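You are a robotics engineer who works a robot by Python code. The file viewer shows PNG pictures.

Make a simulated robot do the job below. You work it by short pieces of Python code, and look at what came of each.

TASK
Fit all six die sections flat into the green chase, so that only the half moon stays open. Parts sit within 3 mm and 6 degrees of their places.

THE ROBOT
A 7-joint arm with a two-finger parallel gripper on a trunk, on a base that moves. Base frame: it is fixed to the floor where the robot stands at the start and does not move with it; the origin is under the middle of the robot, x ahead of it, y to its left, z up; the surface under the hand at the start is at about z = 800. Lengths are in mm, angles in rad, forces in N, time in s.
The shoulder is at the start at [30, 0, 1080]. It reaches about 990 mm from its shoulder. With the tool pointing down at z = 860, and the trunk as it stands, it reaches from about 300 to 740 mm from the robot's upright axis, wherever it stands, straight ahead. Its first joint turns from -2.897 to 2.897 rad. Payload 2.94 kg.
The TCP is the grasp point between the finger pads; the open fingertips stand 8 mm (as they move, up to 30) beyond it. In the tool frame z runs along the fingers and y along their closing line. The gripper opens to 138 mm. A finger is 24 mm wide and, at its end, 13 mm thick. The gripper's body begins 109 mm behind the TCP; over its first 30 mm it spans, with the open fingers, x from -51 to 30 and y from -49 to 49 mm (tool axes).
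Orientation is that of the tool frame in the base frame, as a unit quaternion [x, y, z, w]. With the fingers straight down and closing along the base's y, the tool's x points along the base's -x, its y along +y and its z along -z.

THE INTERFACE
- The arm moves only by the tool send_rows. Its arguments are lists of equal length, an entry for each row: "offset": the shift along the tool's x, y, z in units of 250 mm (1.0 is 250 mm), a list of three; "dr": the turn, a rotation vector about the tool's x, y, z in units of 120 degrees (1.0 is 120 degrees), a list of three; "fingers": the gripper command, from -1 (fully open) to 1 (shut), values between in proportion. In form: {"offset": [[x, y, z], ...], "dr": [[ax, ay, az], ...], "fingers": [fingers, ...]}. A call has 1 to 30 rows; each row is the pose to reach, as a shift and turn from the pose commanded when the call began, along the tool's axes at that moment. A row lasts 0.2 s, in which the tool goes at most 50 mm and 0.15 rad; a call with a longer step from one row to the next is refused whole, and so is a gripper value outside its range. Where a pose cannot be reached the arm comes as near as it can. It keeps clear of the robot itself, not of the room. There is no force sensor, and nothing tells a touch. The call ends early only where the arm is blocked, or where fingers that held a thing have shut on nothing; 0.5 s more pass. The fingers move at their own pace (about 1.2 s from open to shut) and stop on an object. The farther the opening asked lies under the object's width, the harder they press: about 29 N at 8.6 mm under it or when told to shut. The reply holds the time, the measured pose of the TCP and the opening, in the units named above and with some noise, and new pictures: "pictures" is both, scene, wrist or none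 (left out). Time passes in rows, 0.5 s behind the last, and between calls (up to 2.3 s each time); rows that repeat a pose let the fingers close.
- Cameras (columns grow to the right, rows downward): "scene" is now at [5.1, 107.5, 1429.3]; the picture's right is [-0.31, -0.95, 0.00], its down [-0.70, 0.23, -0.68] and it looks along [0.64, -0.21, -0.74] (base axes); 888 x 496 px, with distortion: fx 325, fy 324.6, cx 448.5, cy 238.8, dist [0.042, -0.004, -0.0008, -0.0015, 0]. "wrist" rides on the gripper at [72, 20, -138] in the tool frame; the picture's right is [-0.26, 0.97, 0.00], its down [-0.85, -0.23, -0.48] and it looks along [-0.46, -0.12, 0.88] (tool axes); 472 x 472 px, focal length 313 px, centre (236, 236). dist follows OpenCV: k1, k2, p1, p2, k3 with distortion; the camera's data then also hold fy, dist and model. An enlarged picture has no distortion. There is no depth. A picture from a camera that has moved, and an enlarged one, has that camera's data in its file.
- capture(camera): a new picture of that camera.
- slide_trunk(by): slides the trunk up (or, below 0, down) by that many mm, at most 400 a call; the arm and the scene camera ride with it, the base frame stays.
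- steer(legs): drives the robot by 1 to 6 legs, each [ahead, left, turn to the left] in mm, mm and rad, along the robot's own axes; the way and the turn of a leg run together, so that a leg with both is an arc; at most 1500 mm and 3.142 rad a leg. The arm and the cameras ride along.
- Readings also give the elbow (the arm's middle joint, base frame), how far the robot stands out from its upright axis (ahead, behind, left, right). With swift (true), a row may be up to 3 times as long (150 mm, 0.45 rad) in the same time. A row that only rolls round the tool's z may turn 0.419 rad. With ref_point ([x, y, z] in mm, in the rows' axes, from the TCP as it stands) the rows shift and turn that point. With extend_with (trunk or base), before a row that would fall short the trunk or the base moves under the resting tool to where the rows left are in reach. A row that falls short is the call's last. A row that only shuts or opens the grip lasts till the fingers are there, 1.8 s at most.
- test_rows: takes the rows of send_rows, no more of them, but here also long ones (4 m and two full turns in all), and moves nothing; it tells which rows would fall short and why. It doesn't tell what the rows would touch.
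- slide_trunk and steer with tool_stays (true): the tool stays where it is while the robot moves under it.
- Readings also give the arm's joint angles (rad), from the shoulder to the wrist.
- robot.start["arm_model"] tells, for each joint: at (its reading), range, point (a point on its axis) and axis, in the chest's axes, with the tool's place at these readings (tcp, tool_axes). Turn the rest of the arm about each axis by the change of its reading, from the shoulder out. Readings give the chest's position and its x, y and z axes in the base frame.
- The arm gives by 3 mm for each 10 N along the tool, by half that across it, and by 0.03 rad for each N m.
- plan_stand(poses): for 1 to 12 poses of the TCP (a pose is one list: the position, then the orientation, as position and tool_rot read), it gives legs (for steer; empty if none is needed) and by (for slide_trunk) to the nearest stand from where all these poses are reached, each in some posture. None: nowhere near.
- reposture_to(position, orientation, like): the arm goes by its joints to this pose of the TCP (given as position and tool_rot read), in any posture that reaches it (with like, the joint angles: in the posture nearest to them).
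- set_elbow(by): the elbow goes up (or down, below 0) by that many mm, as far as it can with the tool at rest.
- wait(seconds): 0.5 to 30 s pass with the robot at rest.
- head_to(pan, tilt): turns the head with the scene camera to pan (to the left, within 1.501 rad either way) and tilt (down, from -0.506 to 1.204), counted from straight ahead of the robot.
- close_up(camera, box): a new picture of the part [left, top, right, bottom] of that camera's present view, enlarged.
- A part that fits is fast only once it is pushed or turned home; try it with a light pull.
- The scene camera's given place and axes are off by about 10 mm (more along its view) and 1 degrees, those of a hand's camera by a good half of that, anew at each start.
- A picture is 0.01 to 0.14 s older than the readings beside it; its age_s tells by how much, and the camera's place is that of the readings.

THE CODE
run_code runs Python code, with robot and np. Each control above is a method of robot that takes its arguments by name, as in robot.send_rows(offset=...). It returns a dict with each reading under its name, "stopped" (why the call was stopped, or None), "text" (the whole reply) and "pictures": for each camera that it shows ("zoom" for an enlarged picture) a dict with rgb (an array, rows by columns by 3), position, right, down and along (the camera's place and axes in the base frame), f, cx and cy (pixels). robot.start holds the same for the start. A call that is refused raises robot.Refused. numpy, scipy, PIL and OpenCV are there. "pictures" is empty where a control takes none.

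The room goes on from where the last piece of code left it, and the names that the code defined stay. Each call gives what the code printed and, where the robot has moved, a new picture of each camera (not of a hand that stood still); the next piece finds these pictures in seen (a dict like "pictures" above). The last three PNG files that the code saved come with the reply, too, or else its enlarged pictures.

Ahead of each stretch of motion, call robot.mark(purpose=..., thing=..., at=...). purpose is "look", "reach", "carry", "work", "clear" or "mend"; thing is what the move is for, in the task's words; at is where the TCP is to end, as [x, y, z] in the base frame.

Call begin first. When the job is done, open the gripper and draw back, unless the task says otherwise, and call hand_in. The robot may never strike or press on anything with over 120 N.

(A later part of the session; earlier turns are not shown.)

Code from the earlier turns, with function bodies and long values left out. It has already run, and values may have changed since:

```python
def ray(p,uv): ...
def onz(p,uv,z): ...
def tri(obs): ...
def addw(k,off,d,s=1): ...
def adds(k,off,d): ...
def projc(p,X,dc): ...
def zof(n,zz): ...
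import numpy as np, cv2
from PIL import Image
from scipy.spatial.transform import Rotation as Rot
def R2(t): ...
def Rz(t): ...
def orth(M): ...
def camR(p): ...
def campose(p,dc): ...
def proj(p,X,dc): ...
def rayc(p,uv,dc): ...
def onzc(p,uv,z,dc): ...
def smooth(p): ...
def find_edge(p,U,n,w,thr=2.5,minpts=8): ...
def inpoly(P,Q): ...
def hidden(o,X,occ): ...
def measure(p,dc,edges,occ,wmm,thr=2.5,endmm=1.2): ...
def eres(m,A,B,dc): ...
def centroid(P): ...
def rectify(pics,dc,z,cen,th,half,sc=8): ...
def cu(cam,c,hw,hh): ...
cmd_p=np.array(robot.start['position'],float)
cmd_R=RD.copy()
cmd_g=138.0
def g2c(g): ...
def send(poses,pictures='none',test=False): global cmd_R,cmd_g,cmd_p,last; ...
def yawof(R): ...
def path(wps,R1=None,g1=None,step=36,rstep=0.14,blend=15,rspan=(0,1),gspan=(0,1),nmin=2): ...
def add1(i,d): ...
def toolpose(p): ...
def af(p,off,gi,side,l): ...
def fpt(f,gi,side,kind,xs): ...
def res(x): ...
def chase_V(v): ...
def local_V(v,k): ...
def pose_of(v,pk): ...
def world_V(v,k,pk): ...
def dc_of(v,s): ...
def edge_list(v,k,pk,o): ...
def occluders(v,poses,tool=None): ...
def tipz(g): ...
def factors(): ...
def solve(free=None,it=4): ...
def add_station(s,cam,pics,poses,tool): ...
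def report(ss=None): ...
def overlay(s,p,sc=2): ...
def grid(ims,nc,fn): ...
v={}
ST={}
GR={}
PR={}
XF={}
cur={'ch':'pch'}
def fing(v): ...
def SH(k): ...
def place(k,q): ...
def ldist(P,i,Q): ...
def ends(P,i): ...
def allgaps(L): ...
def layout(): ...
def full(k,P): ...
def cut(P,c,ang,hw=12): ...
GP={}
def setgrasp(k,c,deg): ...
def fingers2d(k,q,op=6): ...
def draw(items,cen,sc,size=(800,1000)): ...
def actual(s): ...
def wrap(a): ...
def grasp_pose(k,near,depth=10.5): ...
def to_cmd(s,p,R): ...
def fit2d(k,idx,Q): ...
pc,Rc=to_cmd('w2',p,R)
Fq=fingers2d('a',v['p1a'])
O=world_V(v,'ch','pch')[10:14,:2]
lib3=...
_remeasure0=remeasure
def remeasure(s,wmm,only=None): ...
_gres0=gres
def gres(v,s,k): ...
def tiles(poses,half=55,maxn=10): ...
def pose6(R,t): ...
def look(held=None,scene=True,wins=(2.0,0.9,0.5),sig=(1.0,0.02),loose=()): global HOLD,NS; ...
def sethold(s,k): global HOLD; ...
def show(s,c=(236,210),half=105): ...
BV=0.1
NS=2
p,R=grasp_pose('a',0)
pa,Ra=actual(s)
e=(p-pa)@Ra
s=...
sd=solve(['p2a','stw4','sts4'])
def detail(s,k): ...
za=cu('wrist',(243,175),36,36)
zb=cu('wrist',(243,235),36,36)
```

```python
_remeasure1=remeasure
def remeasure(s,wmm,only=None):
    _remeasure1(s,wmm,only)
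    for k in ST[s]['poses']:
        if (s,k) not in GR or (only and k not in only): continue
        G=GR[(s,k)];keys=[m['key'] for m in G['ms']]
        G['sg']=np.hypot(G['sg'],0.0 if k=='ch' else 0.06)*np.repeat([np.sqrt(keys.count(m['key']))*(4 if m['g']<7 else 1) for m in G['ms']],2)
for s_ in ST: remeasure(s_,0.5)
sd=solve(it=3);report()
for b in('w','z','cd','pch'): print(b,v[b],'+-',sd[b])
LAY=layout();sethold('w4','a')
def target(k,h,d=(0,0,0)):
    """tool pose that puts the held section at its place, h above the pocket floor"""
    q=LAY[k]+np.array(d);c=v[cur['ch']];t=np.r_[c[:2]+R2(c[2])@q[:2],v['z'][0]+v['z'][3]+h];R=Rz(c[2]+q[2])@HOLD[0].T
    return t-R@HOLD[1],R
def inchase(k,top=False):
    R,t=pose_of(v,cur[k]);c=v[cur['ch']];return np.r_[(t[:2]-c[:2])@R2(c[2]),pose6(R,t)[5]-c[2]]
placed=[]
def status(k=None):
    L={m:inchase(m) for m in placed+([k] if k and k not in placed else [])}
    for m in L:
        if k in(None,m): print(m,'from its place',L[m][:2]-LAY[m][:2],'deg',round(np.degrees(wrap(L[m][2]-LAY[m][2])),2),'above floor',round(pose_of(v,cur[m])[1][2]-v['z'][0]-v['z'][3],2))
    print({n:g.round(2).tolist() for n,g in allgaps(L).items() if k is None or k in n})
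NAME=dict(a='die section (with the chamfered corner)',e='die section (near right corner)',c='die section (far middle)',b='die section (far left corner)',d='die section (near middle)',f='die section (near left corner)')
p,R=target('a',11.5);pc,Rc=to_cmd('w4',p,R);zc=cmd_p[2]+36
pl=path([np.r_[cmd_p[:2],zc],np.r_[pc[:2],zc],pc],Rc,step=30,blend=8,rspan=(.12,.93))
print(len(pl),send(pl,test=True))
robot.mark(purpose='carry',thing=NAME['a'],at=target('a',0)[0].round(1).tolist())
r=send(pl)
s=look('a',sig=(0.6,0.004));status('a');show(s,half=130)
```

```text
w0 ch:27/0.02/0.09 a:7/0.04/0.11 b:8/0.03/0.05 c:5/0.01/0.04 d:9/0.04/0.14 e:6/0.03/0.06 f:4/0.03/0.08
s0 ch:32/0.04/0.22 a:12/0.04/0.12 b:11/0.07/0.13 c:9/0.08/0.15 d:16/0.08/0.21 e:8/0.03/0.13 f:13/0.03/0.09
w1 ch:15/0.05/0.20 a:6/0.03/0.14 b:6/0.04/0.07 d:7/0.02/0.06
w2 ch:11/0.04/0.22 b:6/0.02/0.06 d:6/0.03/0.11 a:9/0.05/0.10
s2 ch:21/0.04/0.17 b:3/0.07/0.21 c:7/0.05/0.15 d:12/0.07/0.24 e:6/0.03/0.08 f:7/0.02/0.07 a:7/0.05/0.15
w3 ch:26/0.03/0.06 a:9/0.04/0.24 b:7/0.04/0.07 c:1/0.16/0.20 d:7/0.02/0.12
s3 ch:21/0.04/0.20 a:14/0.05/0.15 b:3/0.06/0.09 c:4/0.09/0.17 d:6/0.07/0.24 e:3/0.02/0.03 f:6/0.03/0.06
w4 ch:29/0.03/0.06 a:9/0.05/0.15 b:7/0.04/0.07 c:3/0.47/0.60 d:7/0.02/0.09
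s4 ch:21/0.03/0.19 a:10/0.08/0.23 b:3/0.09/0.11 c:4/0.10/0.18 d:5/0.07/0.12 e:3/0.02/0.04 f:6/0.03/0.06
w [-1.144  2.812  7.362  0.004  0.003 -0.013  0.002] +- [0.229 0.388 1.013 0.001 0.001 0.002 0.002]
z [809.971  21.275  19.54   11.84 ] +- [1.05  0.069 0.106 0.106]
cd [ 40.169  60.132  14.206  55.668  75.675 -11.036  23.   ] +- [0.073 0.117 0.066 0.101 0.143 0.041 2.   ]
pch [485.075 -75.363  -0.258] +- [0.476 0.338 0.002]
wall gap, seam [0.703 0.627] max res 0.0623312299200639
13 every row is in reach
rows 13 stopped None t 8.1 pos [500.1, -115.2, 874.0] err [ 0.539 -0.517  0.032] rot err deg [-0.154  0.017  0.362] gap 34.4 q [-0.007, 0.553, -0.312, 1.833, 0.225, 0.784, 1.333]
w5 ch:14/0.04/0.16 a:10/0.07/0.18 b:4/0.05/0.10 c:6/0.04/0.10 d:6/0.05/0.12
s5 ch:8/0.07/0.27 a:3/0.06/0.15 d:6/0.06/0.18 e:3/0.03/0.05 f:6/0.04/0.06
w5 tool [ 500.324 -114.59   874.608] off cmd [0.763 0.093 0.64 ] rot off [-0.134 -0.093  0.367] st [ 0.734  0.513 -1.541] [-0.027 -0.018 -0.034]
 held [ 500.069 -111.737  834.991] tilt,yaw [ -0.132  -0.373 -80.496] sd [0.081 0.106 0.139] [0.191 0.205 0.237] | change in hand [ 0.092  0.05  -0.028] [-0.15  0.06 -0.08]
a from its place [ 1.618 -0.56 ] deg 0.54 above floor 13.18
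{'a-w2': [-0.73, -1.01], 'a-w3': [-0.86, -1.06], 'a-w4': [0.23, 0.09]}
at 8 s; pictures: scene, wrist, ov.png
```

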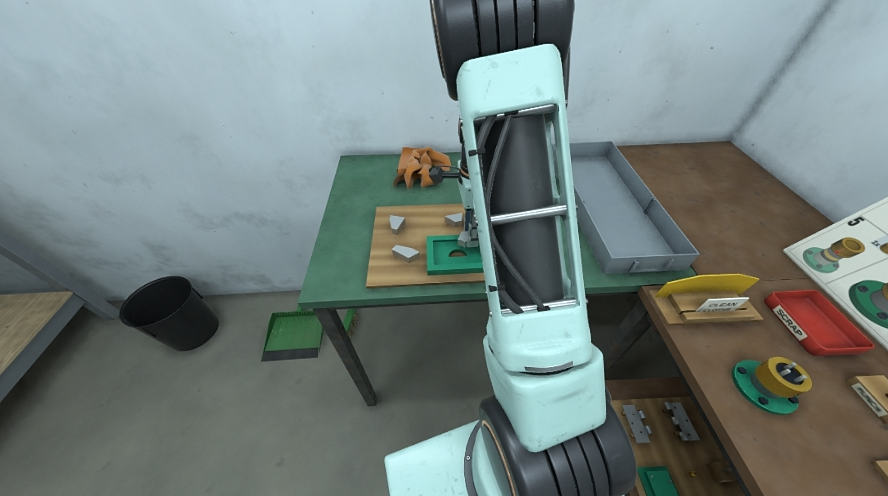

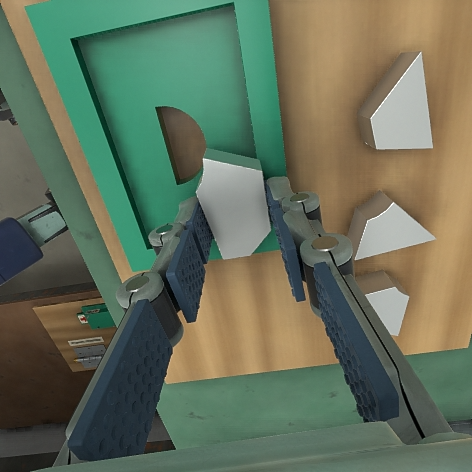

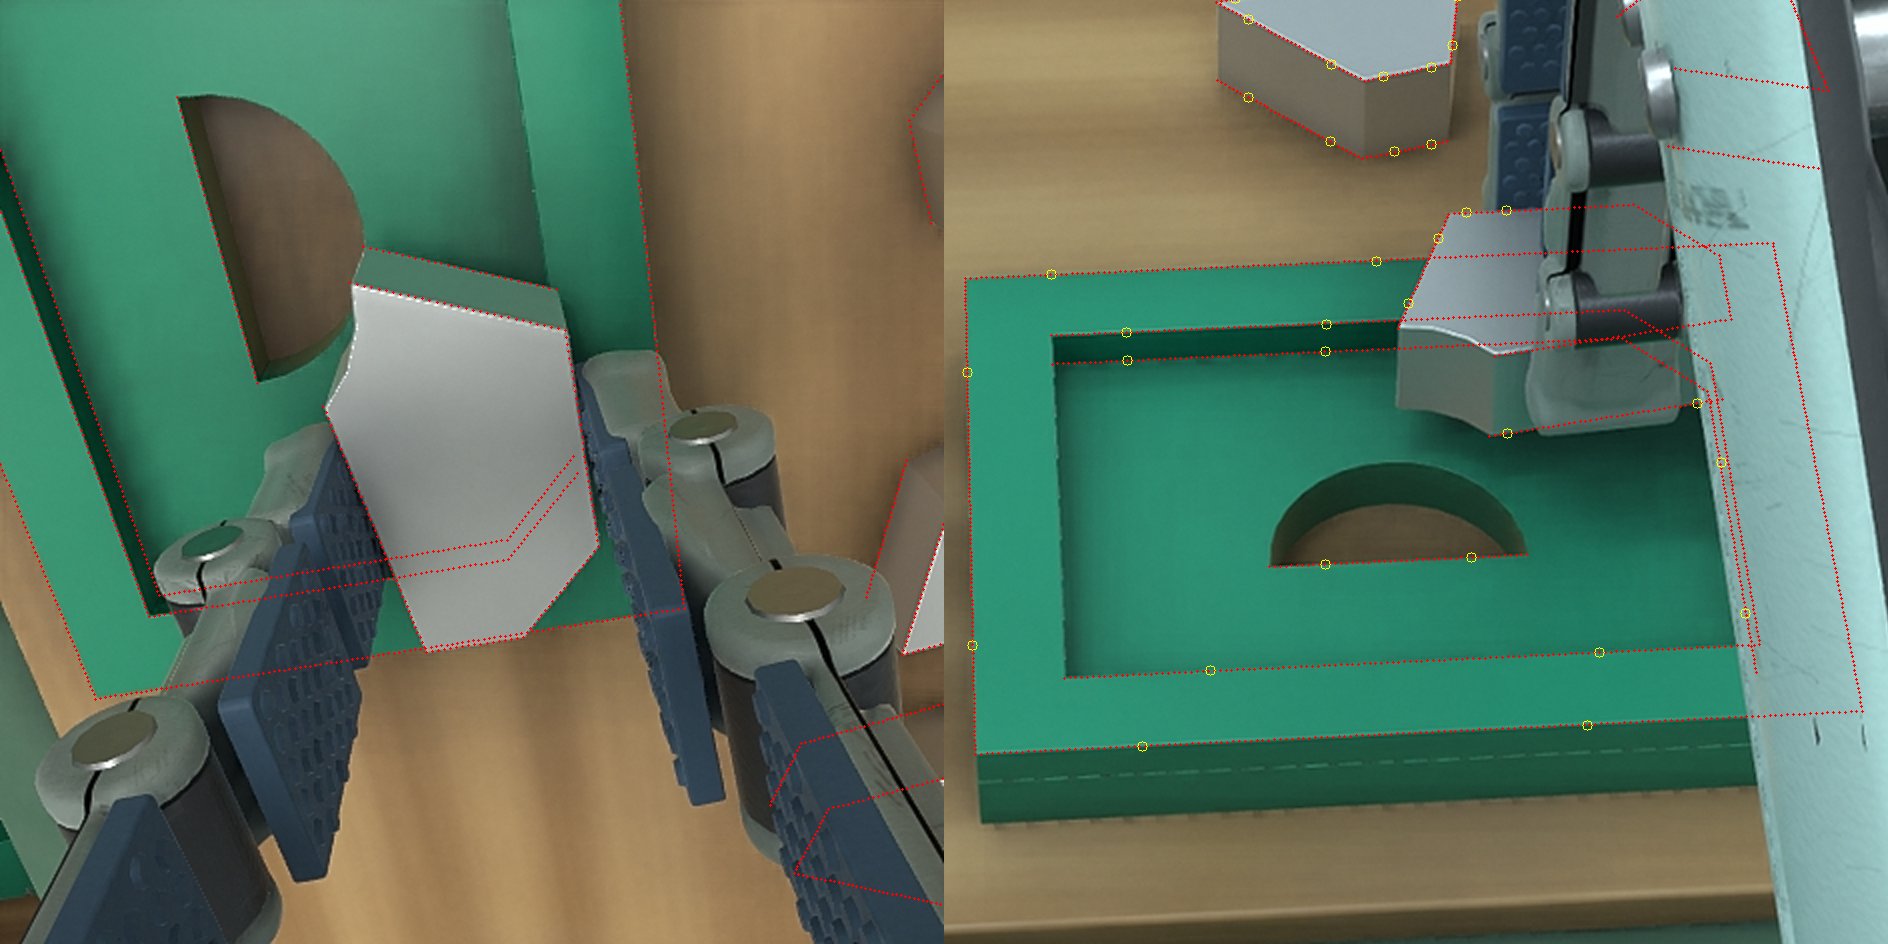

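```python
def link(s,k,s0,pk0):
    """tie the held pose to the tool, so that refits carry it along"""
    pk=ST[s]['poses'][k];PR.pop(pk,None)
    def f(v_):
        pa,Ra=actual(s);R,t=pose_of(v,pk);p0,R0=actual(s0);Rq,tq=pose_of(v,pk0)
        return np.r_[(Ra.T@(t-pa)-R0.T@(tq-p0))/0.4,Rot.from_matrix(Ra.T@R@Rq.T@R0).as_rotvec()/[.005,.005,.02]]
    XF[pk]=(f,[pk,pk0,'st'+s,'st'+s0],False)
link('w5','a','w4','p2a')
sd=solve(it=3);report(['w5','s5'])
for b in['w','z','cd','pch']+['st'+q for q in ST if q[0]=='w']: print(b,v[b],'+-',sd[b])
LAY=layout();sethold('w5','a');status('a')
p,R=target('a',2.0,(-0.3,0.3,0));pc,Rc=to_cmd('w5',p,R);print(pc-cmd_p)
r=send([(pc+[0,0,8.5],Rc,cmd_g),(pc+[0,0,5],Rc,cmd_g),(pc,Rc,cmd_g)])
s=look('a',sig=(0.6,0.004));status('a');show(s,half=130)
```

```text
w5 ch:14/0.02/0.10 a:10/0.06/0.18 b:4/0.04/0.07 c:6/0.03/0.05 d:6/0.04/0.07
s5 ch:8/0.06/0.30 a:3/0.08/0.10 d:6/0.08/0.20 e:3/0.02/0.04 f:6/0.03/0.05
w [-1.056  2.635  7.107  0.004  0.002 -0.015  0.002] +- [0.201 0.254 0.506 0.001 0.001 0.001 0.002]
z [809.665  21.3    19.518  11.815] +- [0.407 0.061 0.092 0.093]
cd [ 40.174  60.139  14.178  55.673  75.685 -11.034  23.   ] +- [0.064 0.1   0.062 0.088 0.121 0.034 2.   ]
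pch [484.572 -75.125  -0.257] +- [0.275 0.266 0.002]
stw0 [ 0.338 -0.053  0.499  0.001  0.     0.   ] +- [0.245 0.253 0.265 0.001 0.001 0.001]
stw1 [-0.069 -0.302 -0.202 -0.    -0.001  0.   ] +- [0.2   0.229 0.165 0.001 0.001 0.001]
stw2 [-0.337 -0.244  0.28  -0.     0.001 -0.   ] +- [0.173 0.181 0.168 0.001 0.001 0.001]
stw3 [-0.088  0.046  0.221  0.     0.    -0.001] +- [0.177 0.186 0.172 0.001 0.001 0.001]
stw4 [-0.104 -0.038  0.173  0.    -0.    -0.   ] +- [0.18  0.195 0.172 0.001 0.001 0.001]
stw5 [ 0.262  0.437 -1.032 -0.001 -0.    -0.   ] +- [0.241 0.235 0.18  0.001 0.001 0.001]
wall gap, seam [0.721 0.622] max res 0.05904003092417387
a from its place [ 1.666 -0.613] deg 0.51 above floor 13.22
{'a-w2': [-0.78, -1.02], 'a-w3': [-0.92, -1.1], 'a-w4': [0.18, 0.05]}
[ -1.445   1.266 -11.229]
rows 3 stopped None t 9.1 pos [498.2, -112.7, 862.4] err [ 0.084  0.717 -0.34 ] rot err deg [-0.052 -0.132  0.05 ] gap 34.4 q [-0.009, 0.572, -0.309, 1.843, 0.237, 0.761, 1.342]
w6 ch:18/0.04/0.10 a:11/0.03/0.22 b:4/0.11/0.12 c:6/0.03/0.07 d:6/0.03/0.08
s6 ch:7/0.05/0.15 a:3/0.09/0.16 d:4/0.09/0.10 e:3/0.01/0.03 f:6/0.02/0.04
w6 tool [ 497.436 -111.84   862.361] off cmd [-0.679  1.577 -0.379] rot off [-0.274 -0.022 -0.01 ] st [0.459 0.77  0.605] [-0.065 -0.074  0.045]
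 held [ 497.124 -108.701  822.876] tilt,yaw [ -0.004   0.035 -81.367] sd [0.079 0.097 0.138] [0.19  0.205 0.219] | change in hand [-0.021  0.078 -0.001] [0.002 0.091 0.034]
a from its place [-1.477  1.497] deg -0.41 above floor 1.4
{'a-w2': [2.07, 2.36], 'a-w3': [2.77, 2.89], 'a-w4': [2.23, 2.35]}
at 9 s; pictures: scene, wrist, ov.png
```

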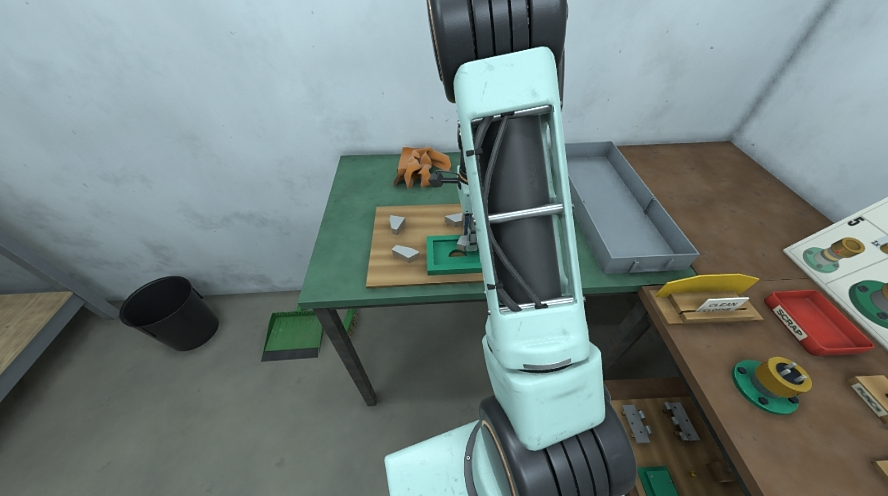

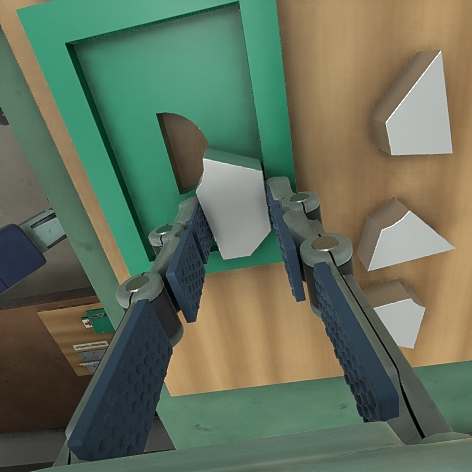

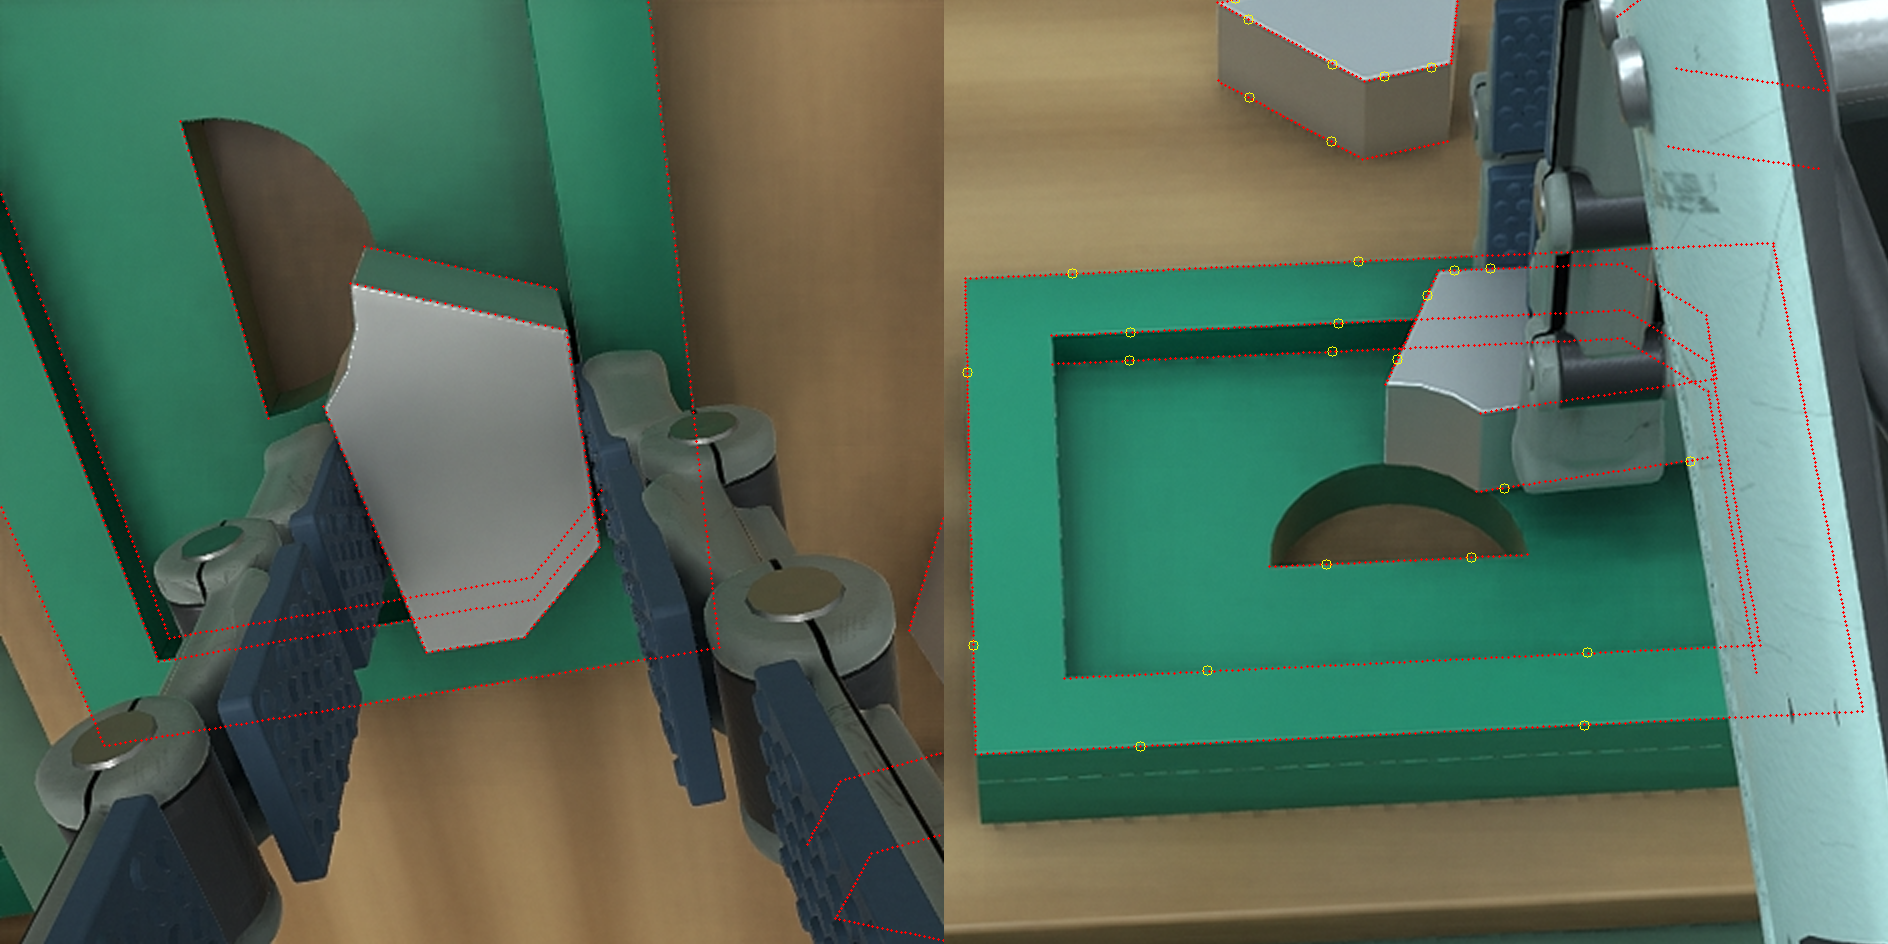

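```python
s=look('a',sig=(0.6,0.004));status('a')
for q in('w5','w6','w7'): print(q,ST[q]['pics'][0]['position'],ST[q]['pics'][-1]['position'],ST[q]['pics'][0]['age_s'])
print(seen['wrist']['position'])
```

```text
w7 ch:18/0.04/0.10 a:11/0.04/0.22 b:4/0.10/0.12 c:6/0.03/0.07 d:6/0.03/0.08
s7 ch:7/0.05/0.15 a:3/0.10/0.12 d:4/0.09/0.10 e:3/0.01/0.03 f:6/0.02/0.03
w7 tool [ 497.437 -111.842  862.361] off cmd [-0.679  1.575 -0.378] rot off [-0.273 -0.023 -0.01 ] st [0.46  0.776 0.606] [-0.064 -0.074  0.045]
 held [ 497.125 -108.691  822.878] tilt,yaw [  0.061   0.03  -81.366] sd [0.079 0.097 0.138] [0.189 0.206 0.219] | change in hand [ 0.01  -0.002 -0.001] [ 0.008  0.063 -0.001]
a from its place [-1.478  1.506] deg -0.41 above floor 1.4
{'a-w2': [2.07, 2.37], 'a-w3': [2.78, 2.9], 'a-w4': [2.24, 2.36]}
w5 [ 531.1  -46.7 1010.9] [ 531.1  -46.7 1010.9] 0.05
w6 [ 531.1  -43.5 1000.2] [ 531.1  -43.5 1000.2] 0.05
w7 [ 531.1  -43.5 1000.2] [ 531.1  -43.5 1000.2] 0.05
[ 531.1  -43.5 1000.2]
at 9 s; pictures: 128_zoom.png, 129_zoom.png, 130_zoom.png
```

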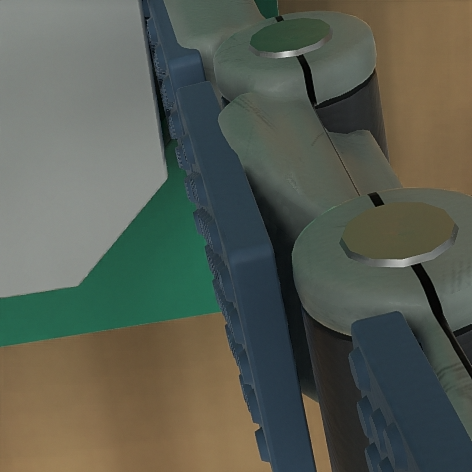

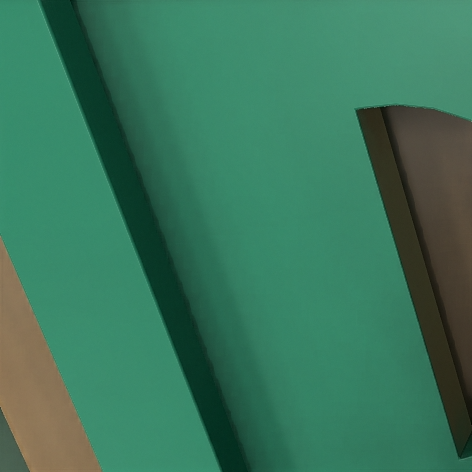

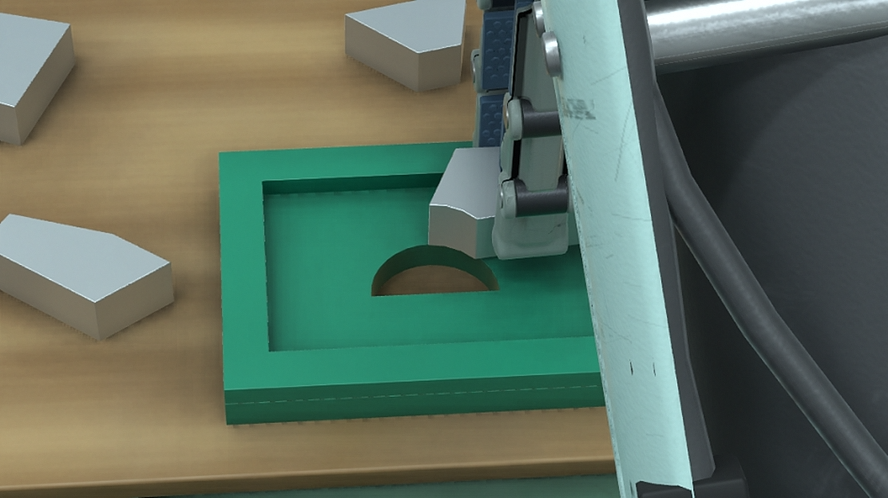

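```python
def drop_station(n):
    for q in('w%d'%n,'s%d'%n):
        if q in ST:
            for k in list(ST[q]['poses']): GR.pop((q,k),None)
            del ST[q],v['st'+q],PR['st'+q]
    for b in [b for b in v if b[0]=='h' and b[1:-1]==str(n)]: del v[b];PR.pop(b,None);XF.pop(b,None)
drop_station(6)
def add_station(s,cam,pics,poses,tool):
    ST[s]=dict(cam=cam,pics=pics,poses=dict(poses),tool=tool);v['st'+s]=np.zeros(6);PR['st'+s]=(np.zeros(6),np.r_[[0.5]*3,[0.002]*3])
for q in ST: PR['st'+q]=(np.zeros(6),np.r_[[0.5]*3,[0.002]*3])
p,R=target('a',-0.2,(0.1,-0.1,0));pc,Rc=to_cmd('w7',p,R);print(pc-cmd_p)
r=send([(pc+[0,0,1.3],Rc,cmd_g),(pc,Rc,cmd_g)])
s=look('a',sig=(0.6,0.004));status('a');show(s,half=130)
```

```text
[ 1.121 -1.91  -1.594]
rows 2 stopped None t 10.0 pos [499.8, -114.7, 862.8] err [0.564 0.627 1.655] rot err deg [-0.064 -0.014  0.054] gap 34.4 q [-0.002, 0.578, -0.305, 1.836, 0.237, 0.763, 1.332]
w8 ch:17/0.04/0.09 a:9/0.04/0.21 b:4/0.06/0.10 c:6/0.04/0.06 d:6/0.02/0.07
s8 ch:7/0.04/0.14 a:2/0.07/0.11 d:5/0.07/0.11 e:3/0.02/0.03 f:6/0.02/0.04
w8 tool [ 498.925 -113.688  861.405] off cmd [-0.311  1.639  0.26 ] rot off [-0.169 -0.029  0.092] st [0.435 0.703 1.118] [-0.114 -0.017  0.068]
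 held [ 498.583 -110.452  821.974] tilt,yaw [  0.201   0.016 -80.843] sd [0.08  0.1   0.144] [0.191 0.205 0.222] | change in hand [ 0.053 -0.036 -0.051] [ 0.037  0.093 -0.013]
a from its place [0.379 0.173] deg 0.11 above floor 0.49
{'a-w2': [0.38, 0.37], 'a-w3': [0.54, 0.48], 'a-w4': [0.94, 0.92]}
at 10 s; pictures: scene, wrist, ov.png
```

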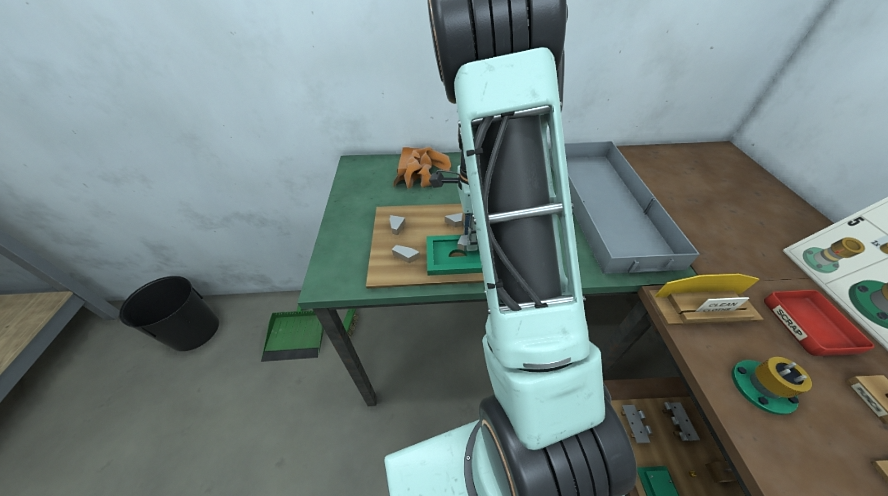

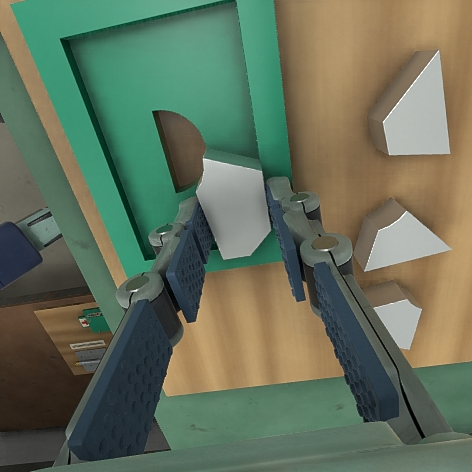

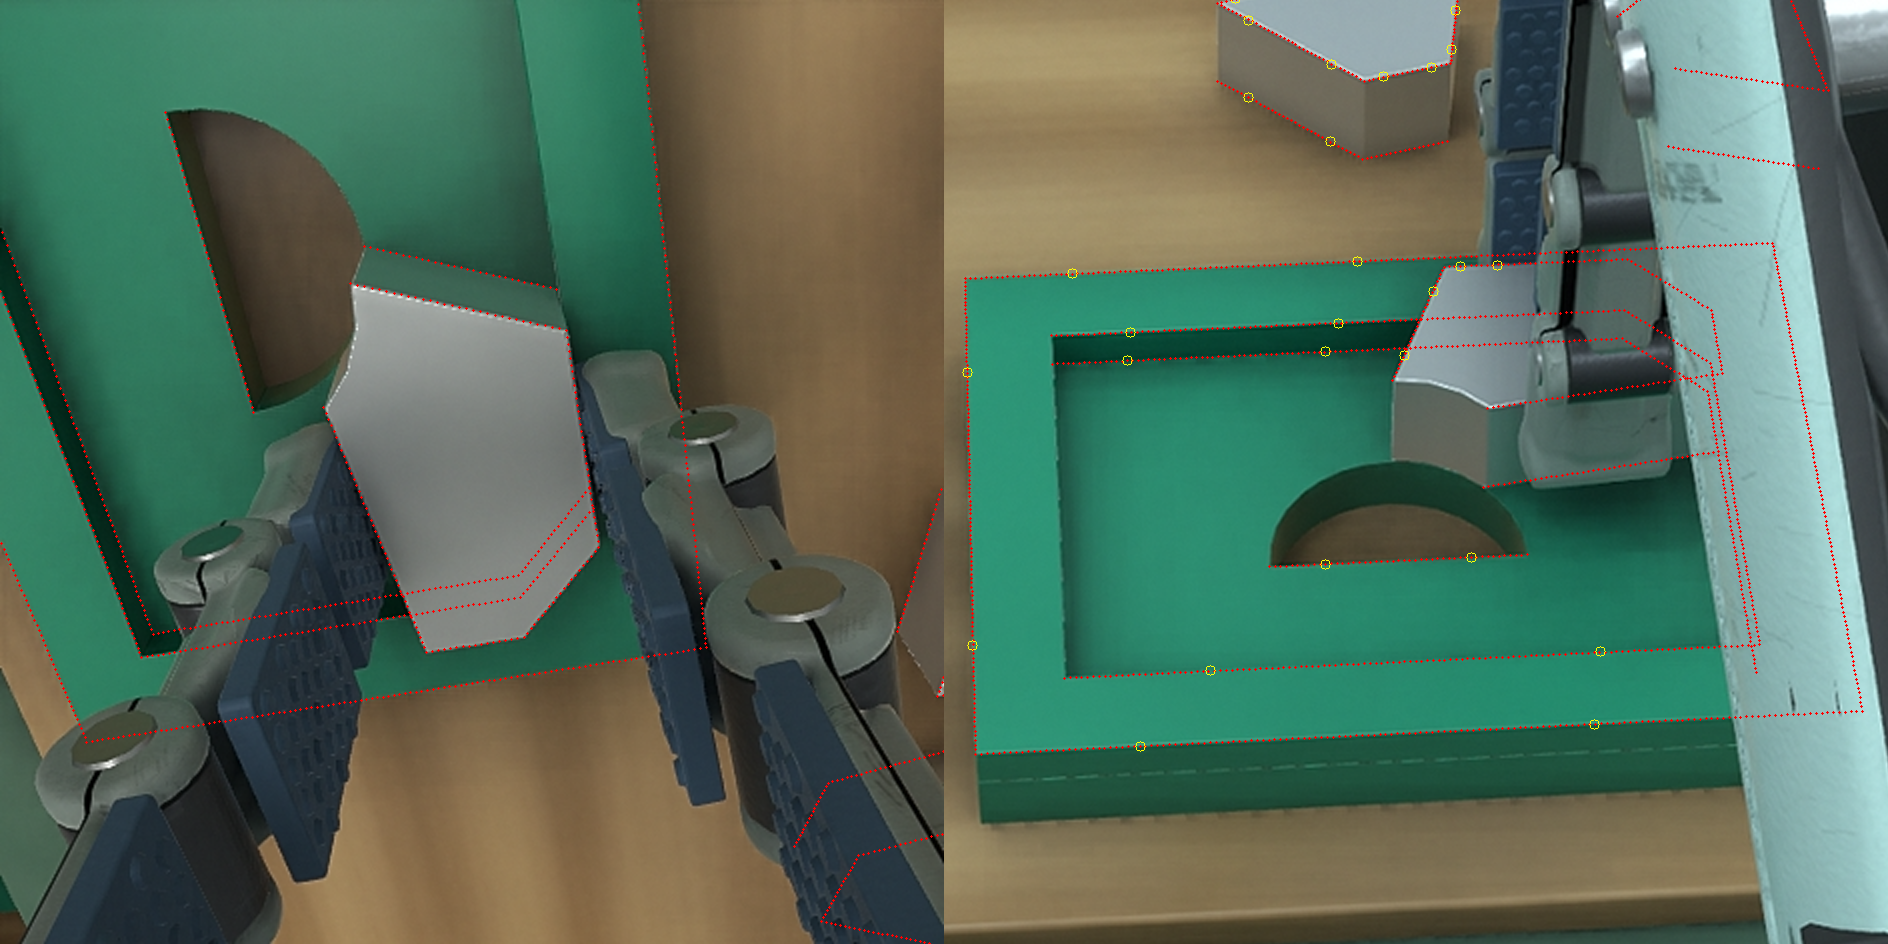

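```python
def release(k,op=7,dz=-0.6):
    robot.mark(purpose='clear',thing=NAME[k],at=(cmd_p+[0,0,dz]).round(1).tolist())
    send([(cmd_p+[0,0,dz],cmd_R,cmd_g),(cmd_p+[0,0,dz],cmd_R,last['finger_gap']+op)] if dz else [(cmd_p,cmd_R,last['finger_gap']+op)])
    q=pose6(*pose_of(v,cur[k]));pk='in%d'%NS+k;v[pk]=q[[0,1,5]];cur[k]=pk;placed.append(k)
OFF=np.array([-0.4,1.1,-0.4])
def go_hover(k,near,up=38,op=13,h=19,depth=10.5):
    p,R=grasp_pose(k,np.radians(near),depth);pc=p-OFF+[0,0,h];zc=cmd_p[2]+up
    pl=path([np.r_[cmd_p[:2],zc],np.r_[pc[:2],zc],pc],R,GP[k]['w']+op,step=38,blend=14,rspan=(.14,.95),gspan=(.25,.6))
    t=send(pl,test=True);print('yaw',np.degrees(yawof(R)),len(pl),t);assert 'every row' in t
    robot.mark(purpose='reach',thing=NAME[k],at=p.round(1).tolist());return send(pl)
setgrasp('e',(-16.0,-42),95)
release('a')
r=go_hover('e',-30)
```

```text
e centre [-16.034 -41.612] width 37.9 contacts -11.9 -12.0 com [-2.1 -3. ]
rows 2 stopped None t 10.6 pos [499.9, -113.4, 860.7] err [0.664 1.927 0.155] rot err deg [-0.079 -0.175  0.054] gap 41.6 q [-0.002, 0.581, -0.304, 1.836, 0.239, 0.759, 1.33]
yaw -33.476771275010606 11 every row is in reach
rows 11 stopped None t 13.3 pos [632.4, 52.3, 869.4] err [-0.108  2.769 -0.251] rot err deg [-0.077  0.143  0.232] gap 50.3 q [-0.101, 0.836, -0.024, 1.286, 0.019, 1.023, 0.653]
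at 13 s; pictures: scene, wrist
```

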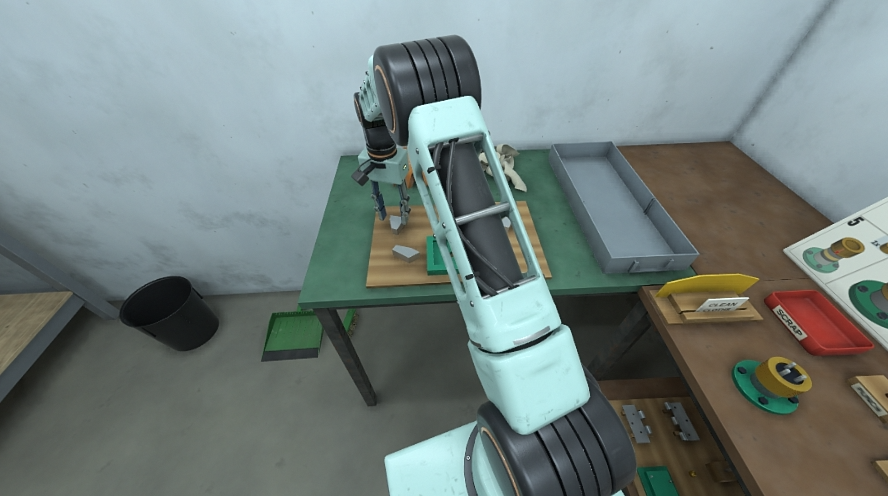

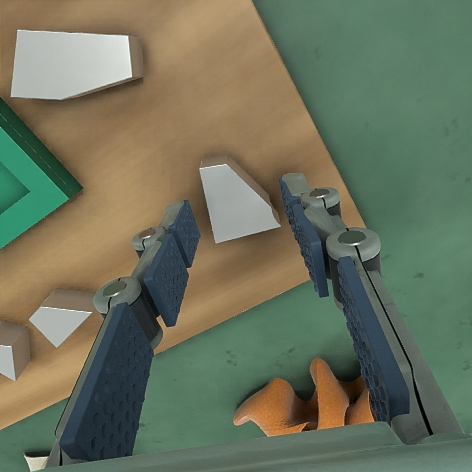

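```python
link('w7','a','w4','p2a');link('w8','a','w4','p2a')
PR[cur['a']]=(v[cur['a']].copy(),np.array([1,1,.03]))
s=look()
sd=solve(it=2);remeasure(s,0.5);sd=solve(it=2);report([s]);LAY=layout()
for b in['w','z','pch']: print(b,v[b],'+-',sd[b])
setgrasp('e',(-16.0,-42),95)
def descend(k,s,depth=10.5,op=None):
    p,R=grasp_pose(k,yawof(cmd_R),depth);pc,Rc=to_cmd(s,p,R);d=pc-cmd_p;print('move',d);assert np.hypot(*d[:2])<4 and len(GR[(s,k)]['ms'])>=4
    g=cmd_g if op is None else GP[k]['w']+op
    return send([(pc-[0,0,d[2]*.65],Rc,g),(pc-[0,0,d[2]*.25],Rc,g),(pc,Rc,g)])
show(s)
r=descend('e',s)
```

```text
w9 ch:3/0.05/0.13 c:6/0.10/0.14 d:7/0.03/0.11 e:10/0.06/0.16 f:8/0.10/0.18
s9 ch:2/0.03/0.05 b:1/0.03/0.04 e:9/0.08/0.13 f:11/0.05/0.13
w9 tool [632.188  51.514 870.116] off cmd [-0.32   1.983  0.465] rot off [-0.196  0.188  0.242] st [-0.647 -0.927  1.224] [-0.033 -0.08  -0.01 ]
w9 ch:3/0.04/0.08 c:6/0.08/0.13 d:7/0.04/0.11 e:10/0.05/0.18 f:8/0.07/0.21
wall gap, seam [0.729 0.57 ] max res 0.09221794111209303
w [-0.822  2.582  7.633  0.004  0.001 -0.014  0.001] +- [0.178 0.223 0.435 0.001 0.001 0.001 0.001]
z [809.483  21.324  19.526  11.816] +- [0.27  0.051 0.068 0.069]
pch [484.987 -74.886  -0.257] +- [0.238 0.243 0.001]
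e centre [-16.036 -41.593] width 37.9 contacts -11.9 -12.0 com [-2.1 -3. ]
move [  0.223  -0.999 -20.409]
rows 3 stopped None t 14.3 pos [633.4, 49.9, 850.1] err [0.669 1.368 0.858] rot err deg [ 0.328  0.054 -0.073] gap 50.3 q [-0.093, 0.859, -0.023, 1.306, 0.028, 0.974, 0.653]
at 14 s; pictures: scene, wrist, ov.png
```

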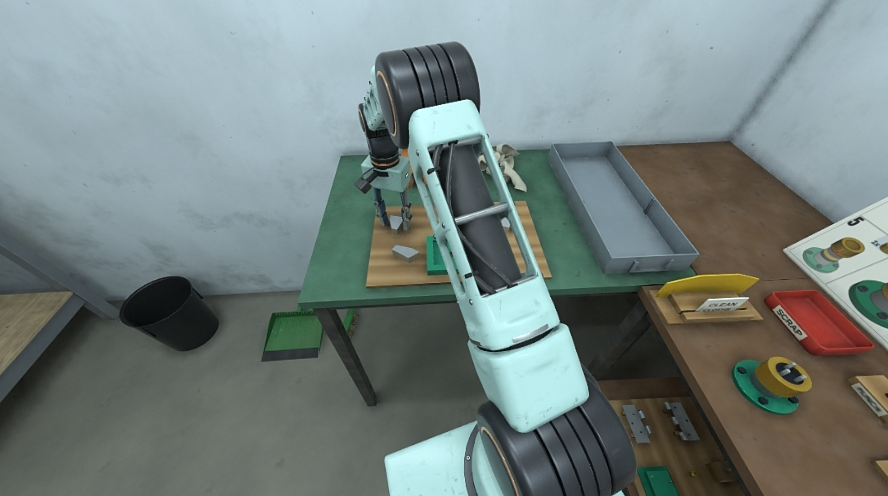

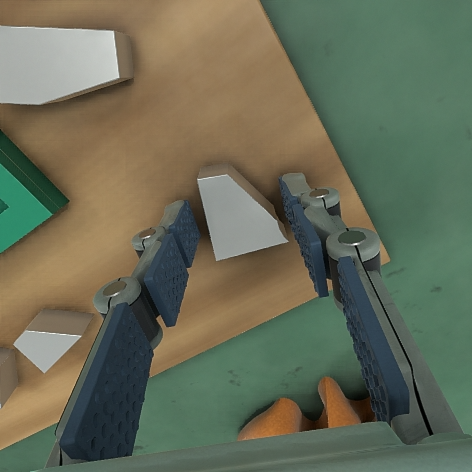

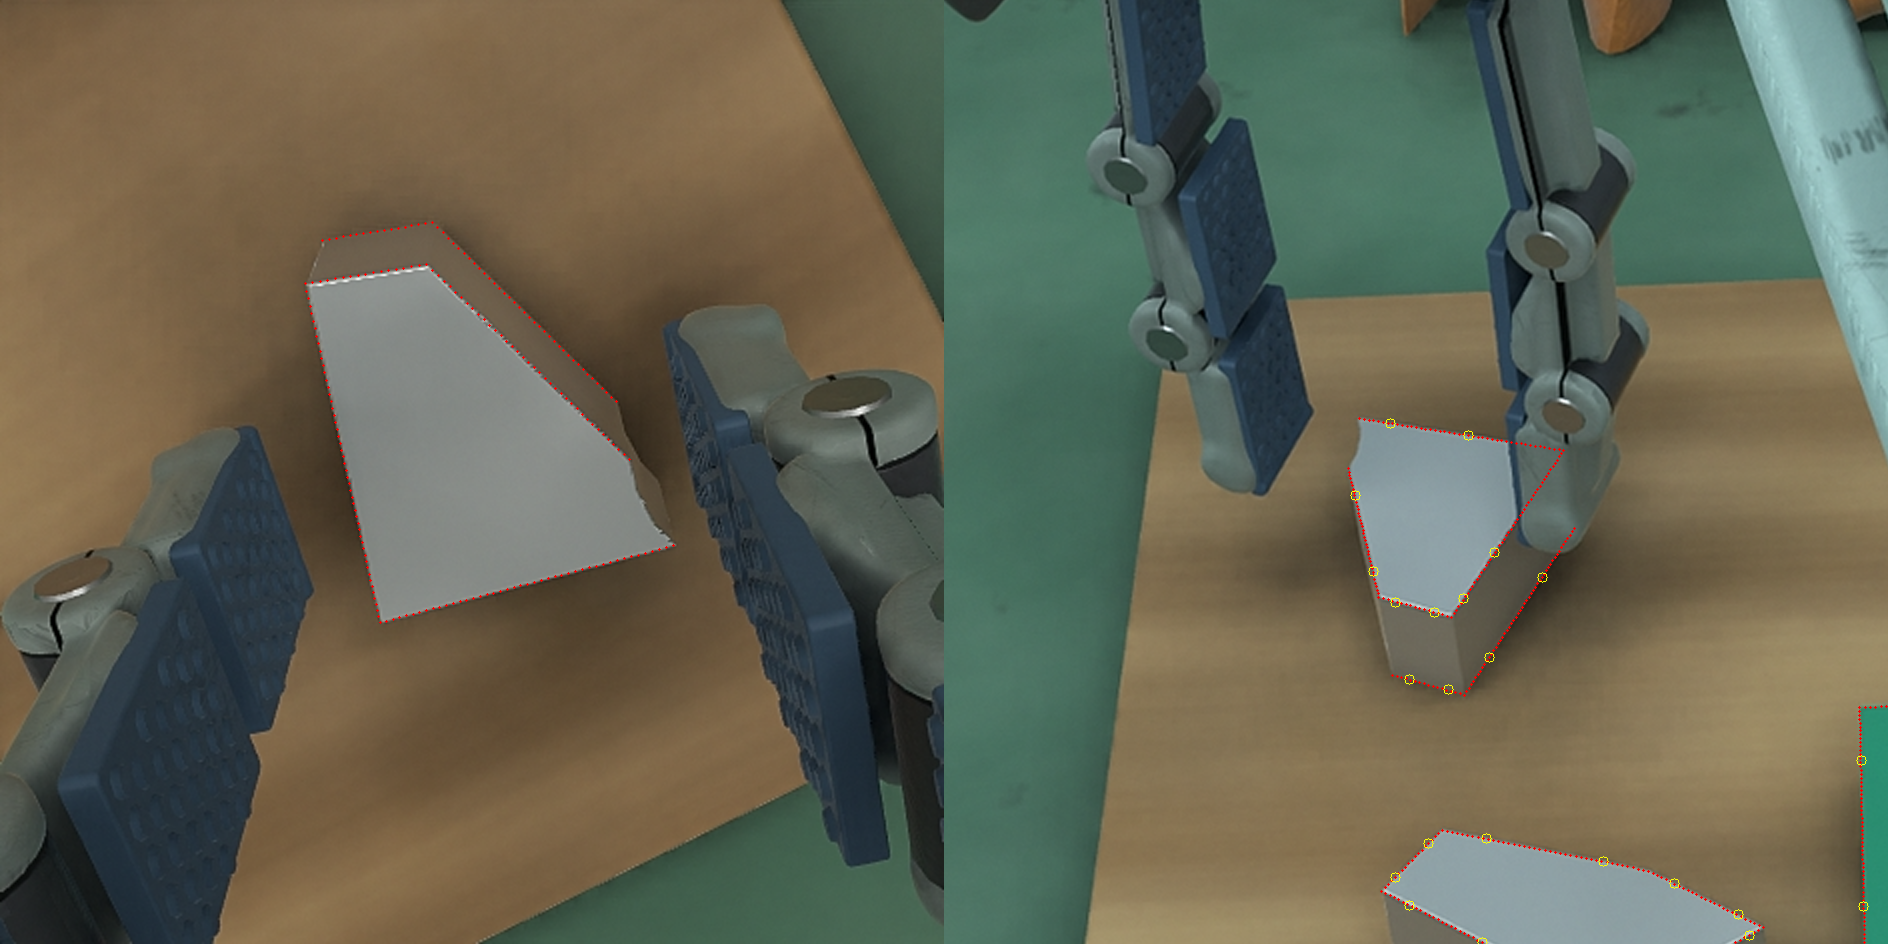

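```python
def grip(k,depth=10.5,sq=9):
    global GS
    s=look();p,R=grasp_pose(k,yawof(cmd_R),depth);pa,Ra=actual(s);e=(p-pa)@Ra;print('grasp error in tool axes',e,np.degrees(yawof(R)-yawof(Ra)))
    assert abs(e[1])<1.6 and abs(e[0])<1.8 and abs(e[2])<1.6 and len(GR[(s,k)]['ms'])>=4
    send([(cmd_p,cmd_R,GP[k]['w']-sq)])
    pk='pg%d'%NS+k;v[pk]=v[cur[k]].copy();old=cur[k];cur[k]=pk
    s=look(loose=[k]);d=v[pk]-v[old];print('shift by gripping',d[:2],np.degrees(d[2]));sethold(s,k);GS=(s,pk);show(s);return s
s=grip('e')
```

```text
w10 ch:4/0.08/0.19 c:1/0.02/0.03 d:5/0.07/0.15 e:10/0.08/0.39 f:7/0.06/0.18
s10 ch:2/0.01/0.04 b:1/0.01/0.01 e:9/0.08/0.13 f:13/0.05/0.11
w10 tool [631.79   50.347 849.509] off cmd [-0.941  1.815  0.267] rot off [0.248 0.188 0.002] st [-0.583  0.026 -0.51 ] [ 0.027 -0.015  0.002]
grasp error in tool axes [-0.523  1.07  -0.58 ] 0.2916371457905117
rows 1 stopped None t 15.0 pos [633.5, 50.2, 850.2] err [0.769 1.668 0.958] rot err deg [0.108 0.121 0.037] gap 38.2 q [-0.094, 0.859, -0.023, 1.306, 0.028, 0.974, 0.653]
w11 ch:4/0.07/0.21 c:1/0.03/0.06 d:5/0.04/0.10 e:10/0.08/0.41 f:8/0.06/0.18
s11 ch:3/0.08/0.64 b:2/0.16/0.67 e:8/0.05/0.14 f:13/0.03/0.14
w11 tool [631.87   50.82  849.556] off cmd [-0.861  2.288  0.314] rot off [0.2   0.193 0.041] st [-0.513 -0.148 -0.496] [ 0.031 -0.031 -0.028]
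shift by gripping [-0.439 -0.39 ] -0.4895243277343795
at 15 s; pictures: scene, wrist, ov.png
```

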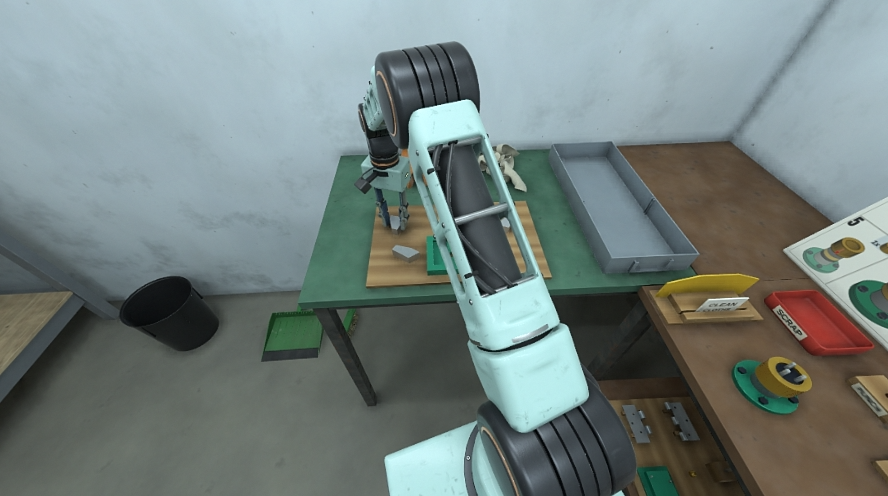

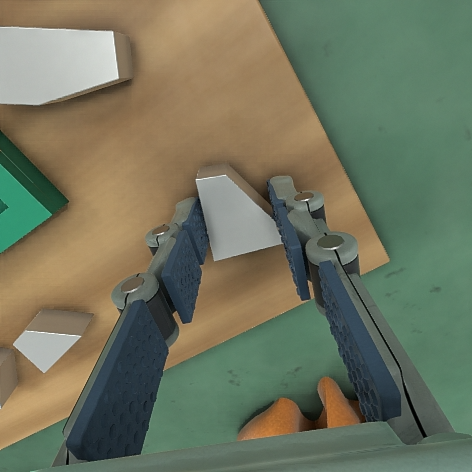

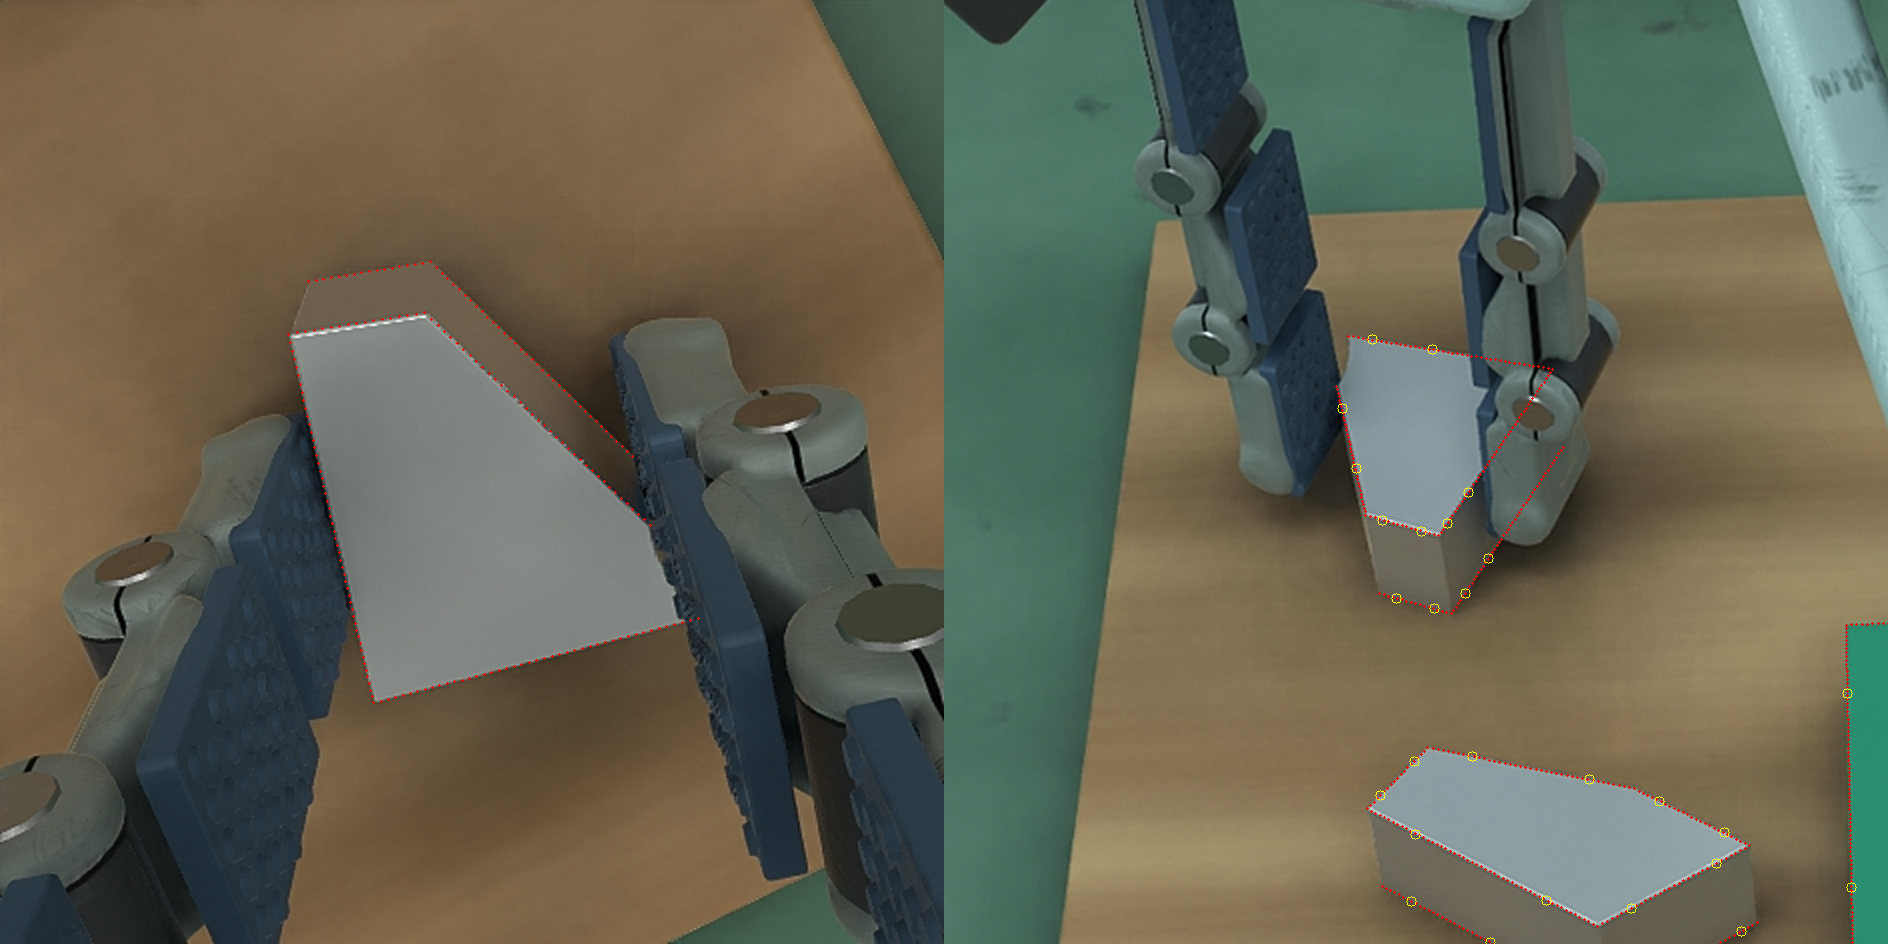

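```python
def carry(k,h=26.5,d=(0,0,0),up=50,rstep=0.14,rspan=(.14,.93)):
    p,R=target(k,h,d);pc=p-OFF;zc=cmd_p[2]+up
    pl=path([np.r_[cmd_p[:2],zc],np.r_[pc[:2],zc],pc],R,step=32,blend=9,rspan=rspan,rstep=rstep)
    t=send(pl,test=True);print('yaw',np.degrees(yawof(R)),len(pl),t);assert 'every row' in t
    robot.mark(purpose='carry',thing=NAME[k],at=target(k,0)[0].round(1).tolist());return send(pl)
OFF=np.array([-0.5,1.4,-0.2])
r=carry('e',d=(-0.5,0.3,0))
```

```text
yaw -9.47523928657257 11 every row is in reach
rows 11 stopped None t 17.6 pos [458.2, -109.6, 888.0] err [-0.211  2.414 -0.072] rot err deg [ 0.09   0.181 -0.042] gap 38.2 q [0.311, 0.429, 0.066, 1.965, -0.031, 0.754, -0.061]
at 18 s; pictures: scene, wrist
```

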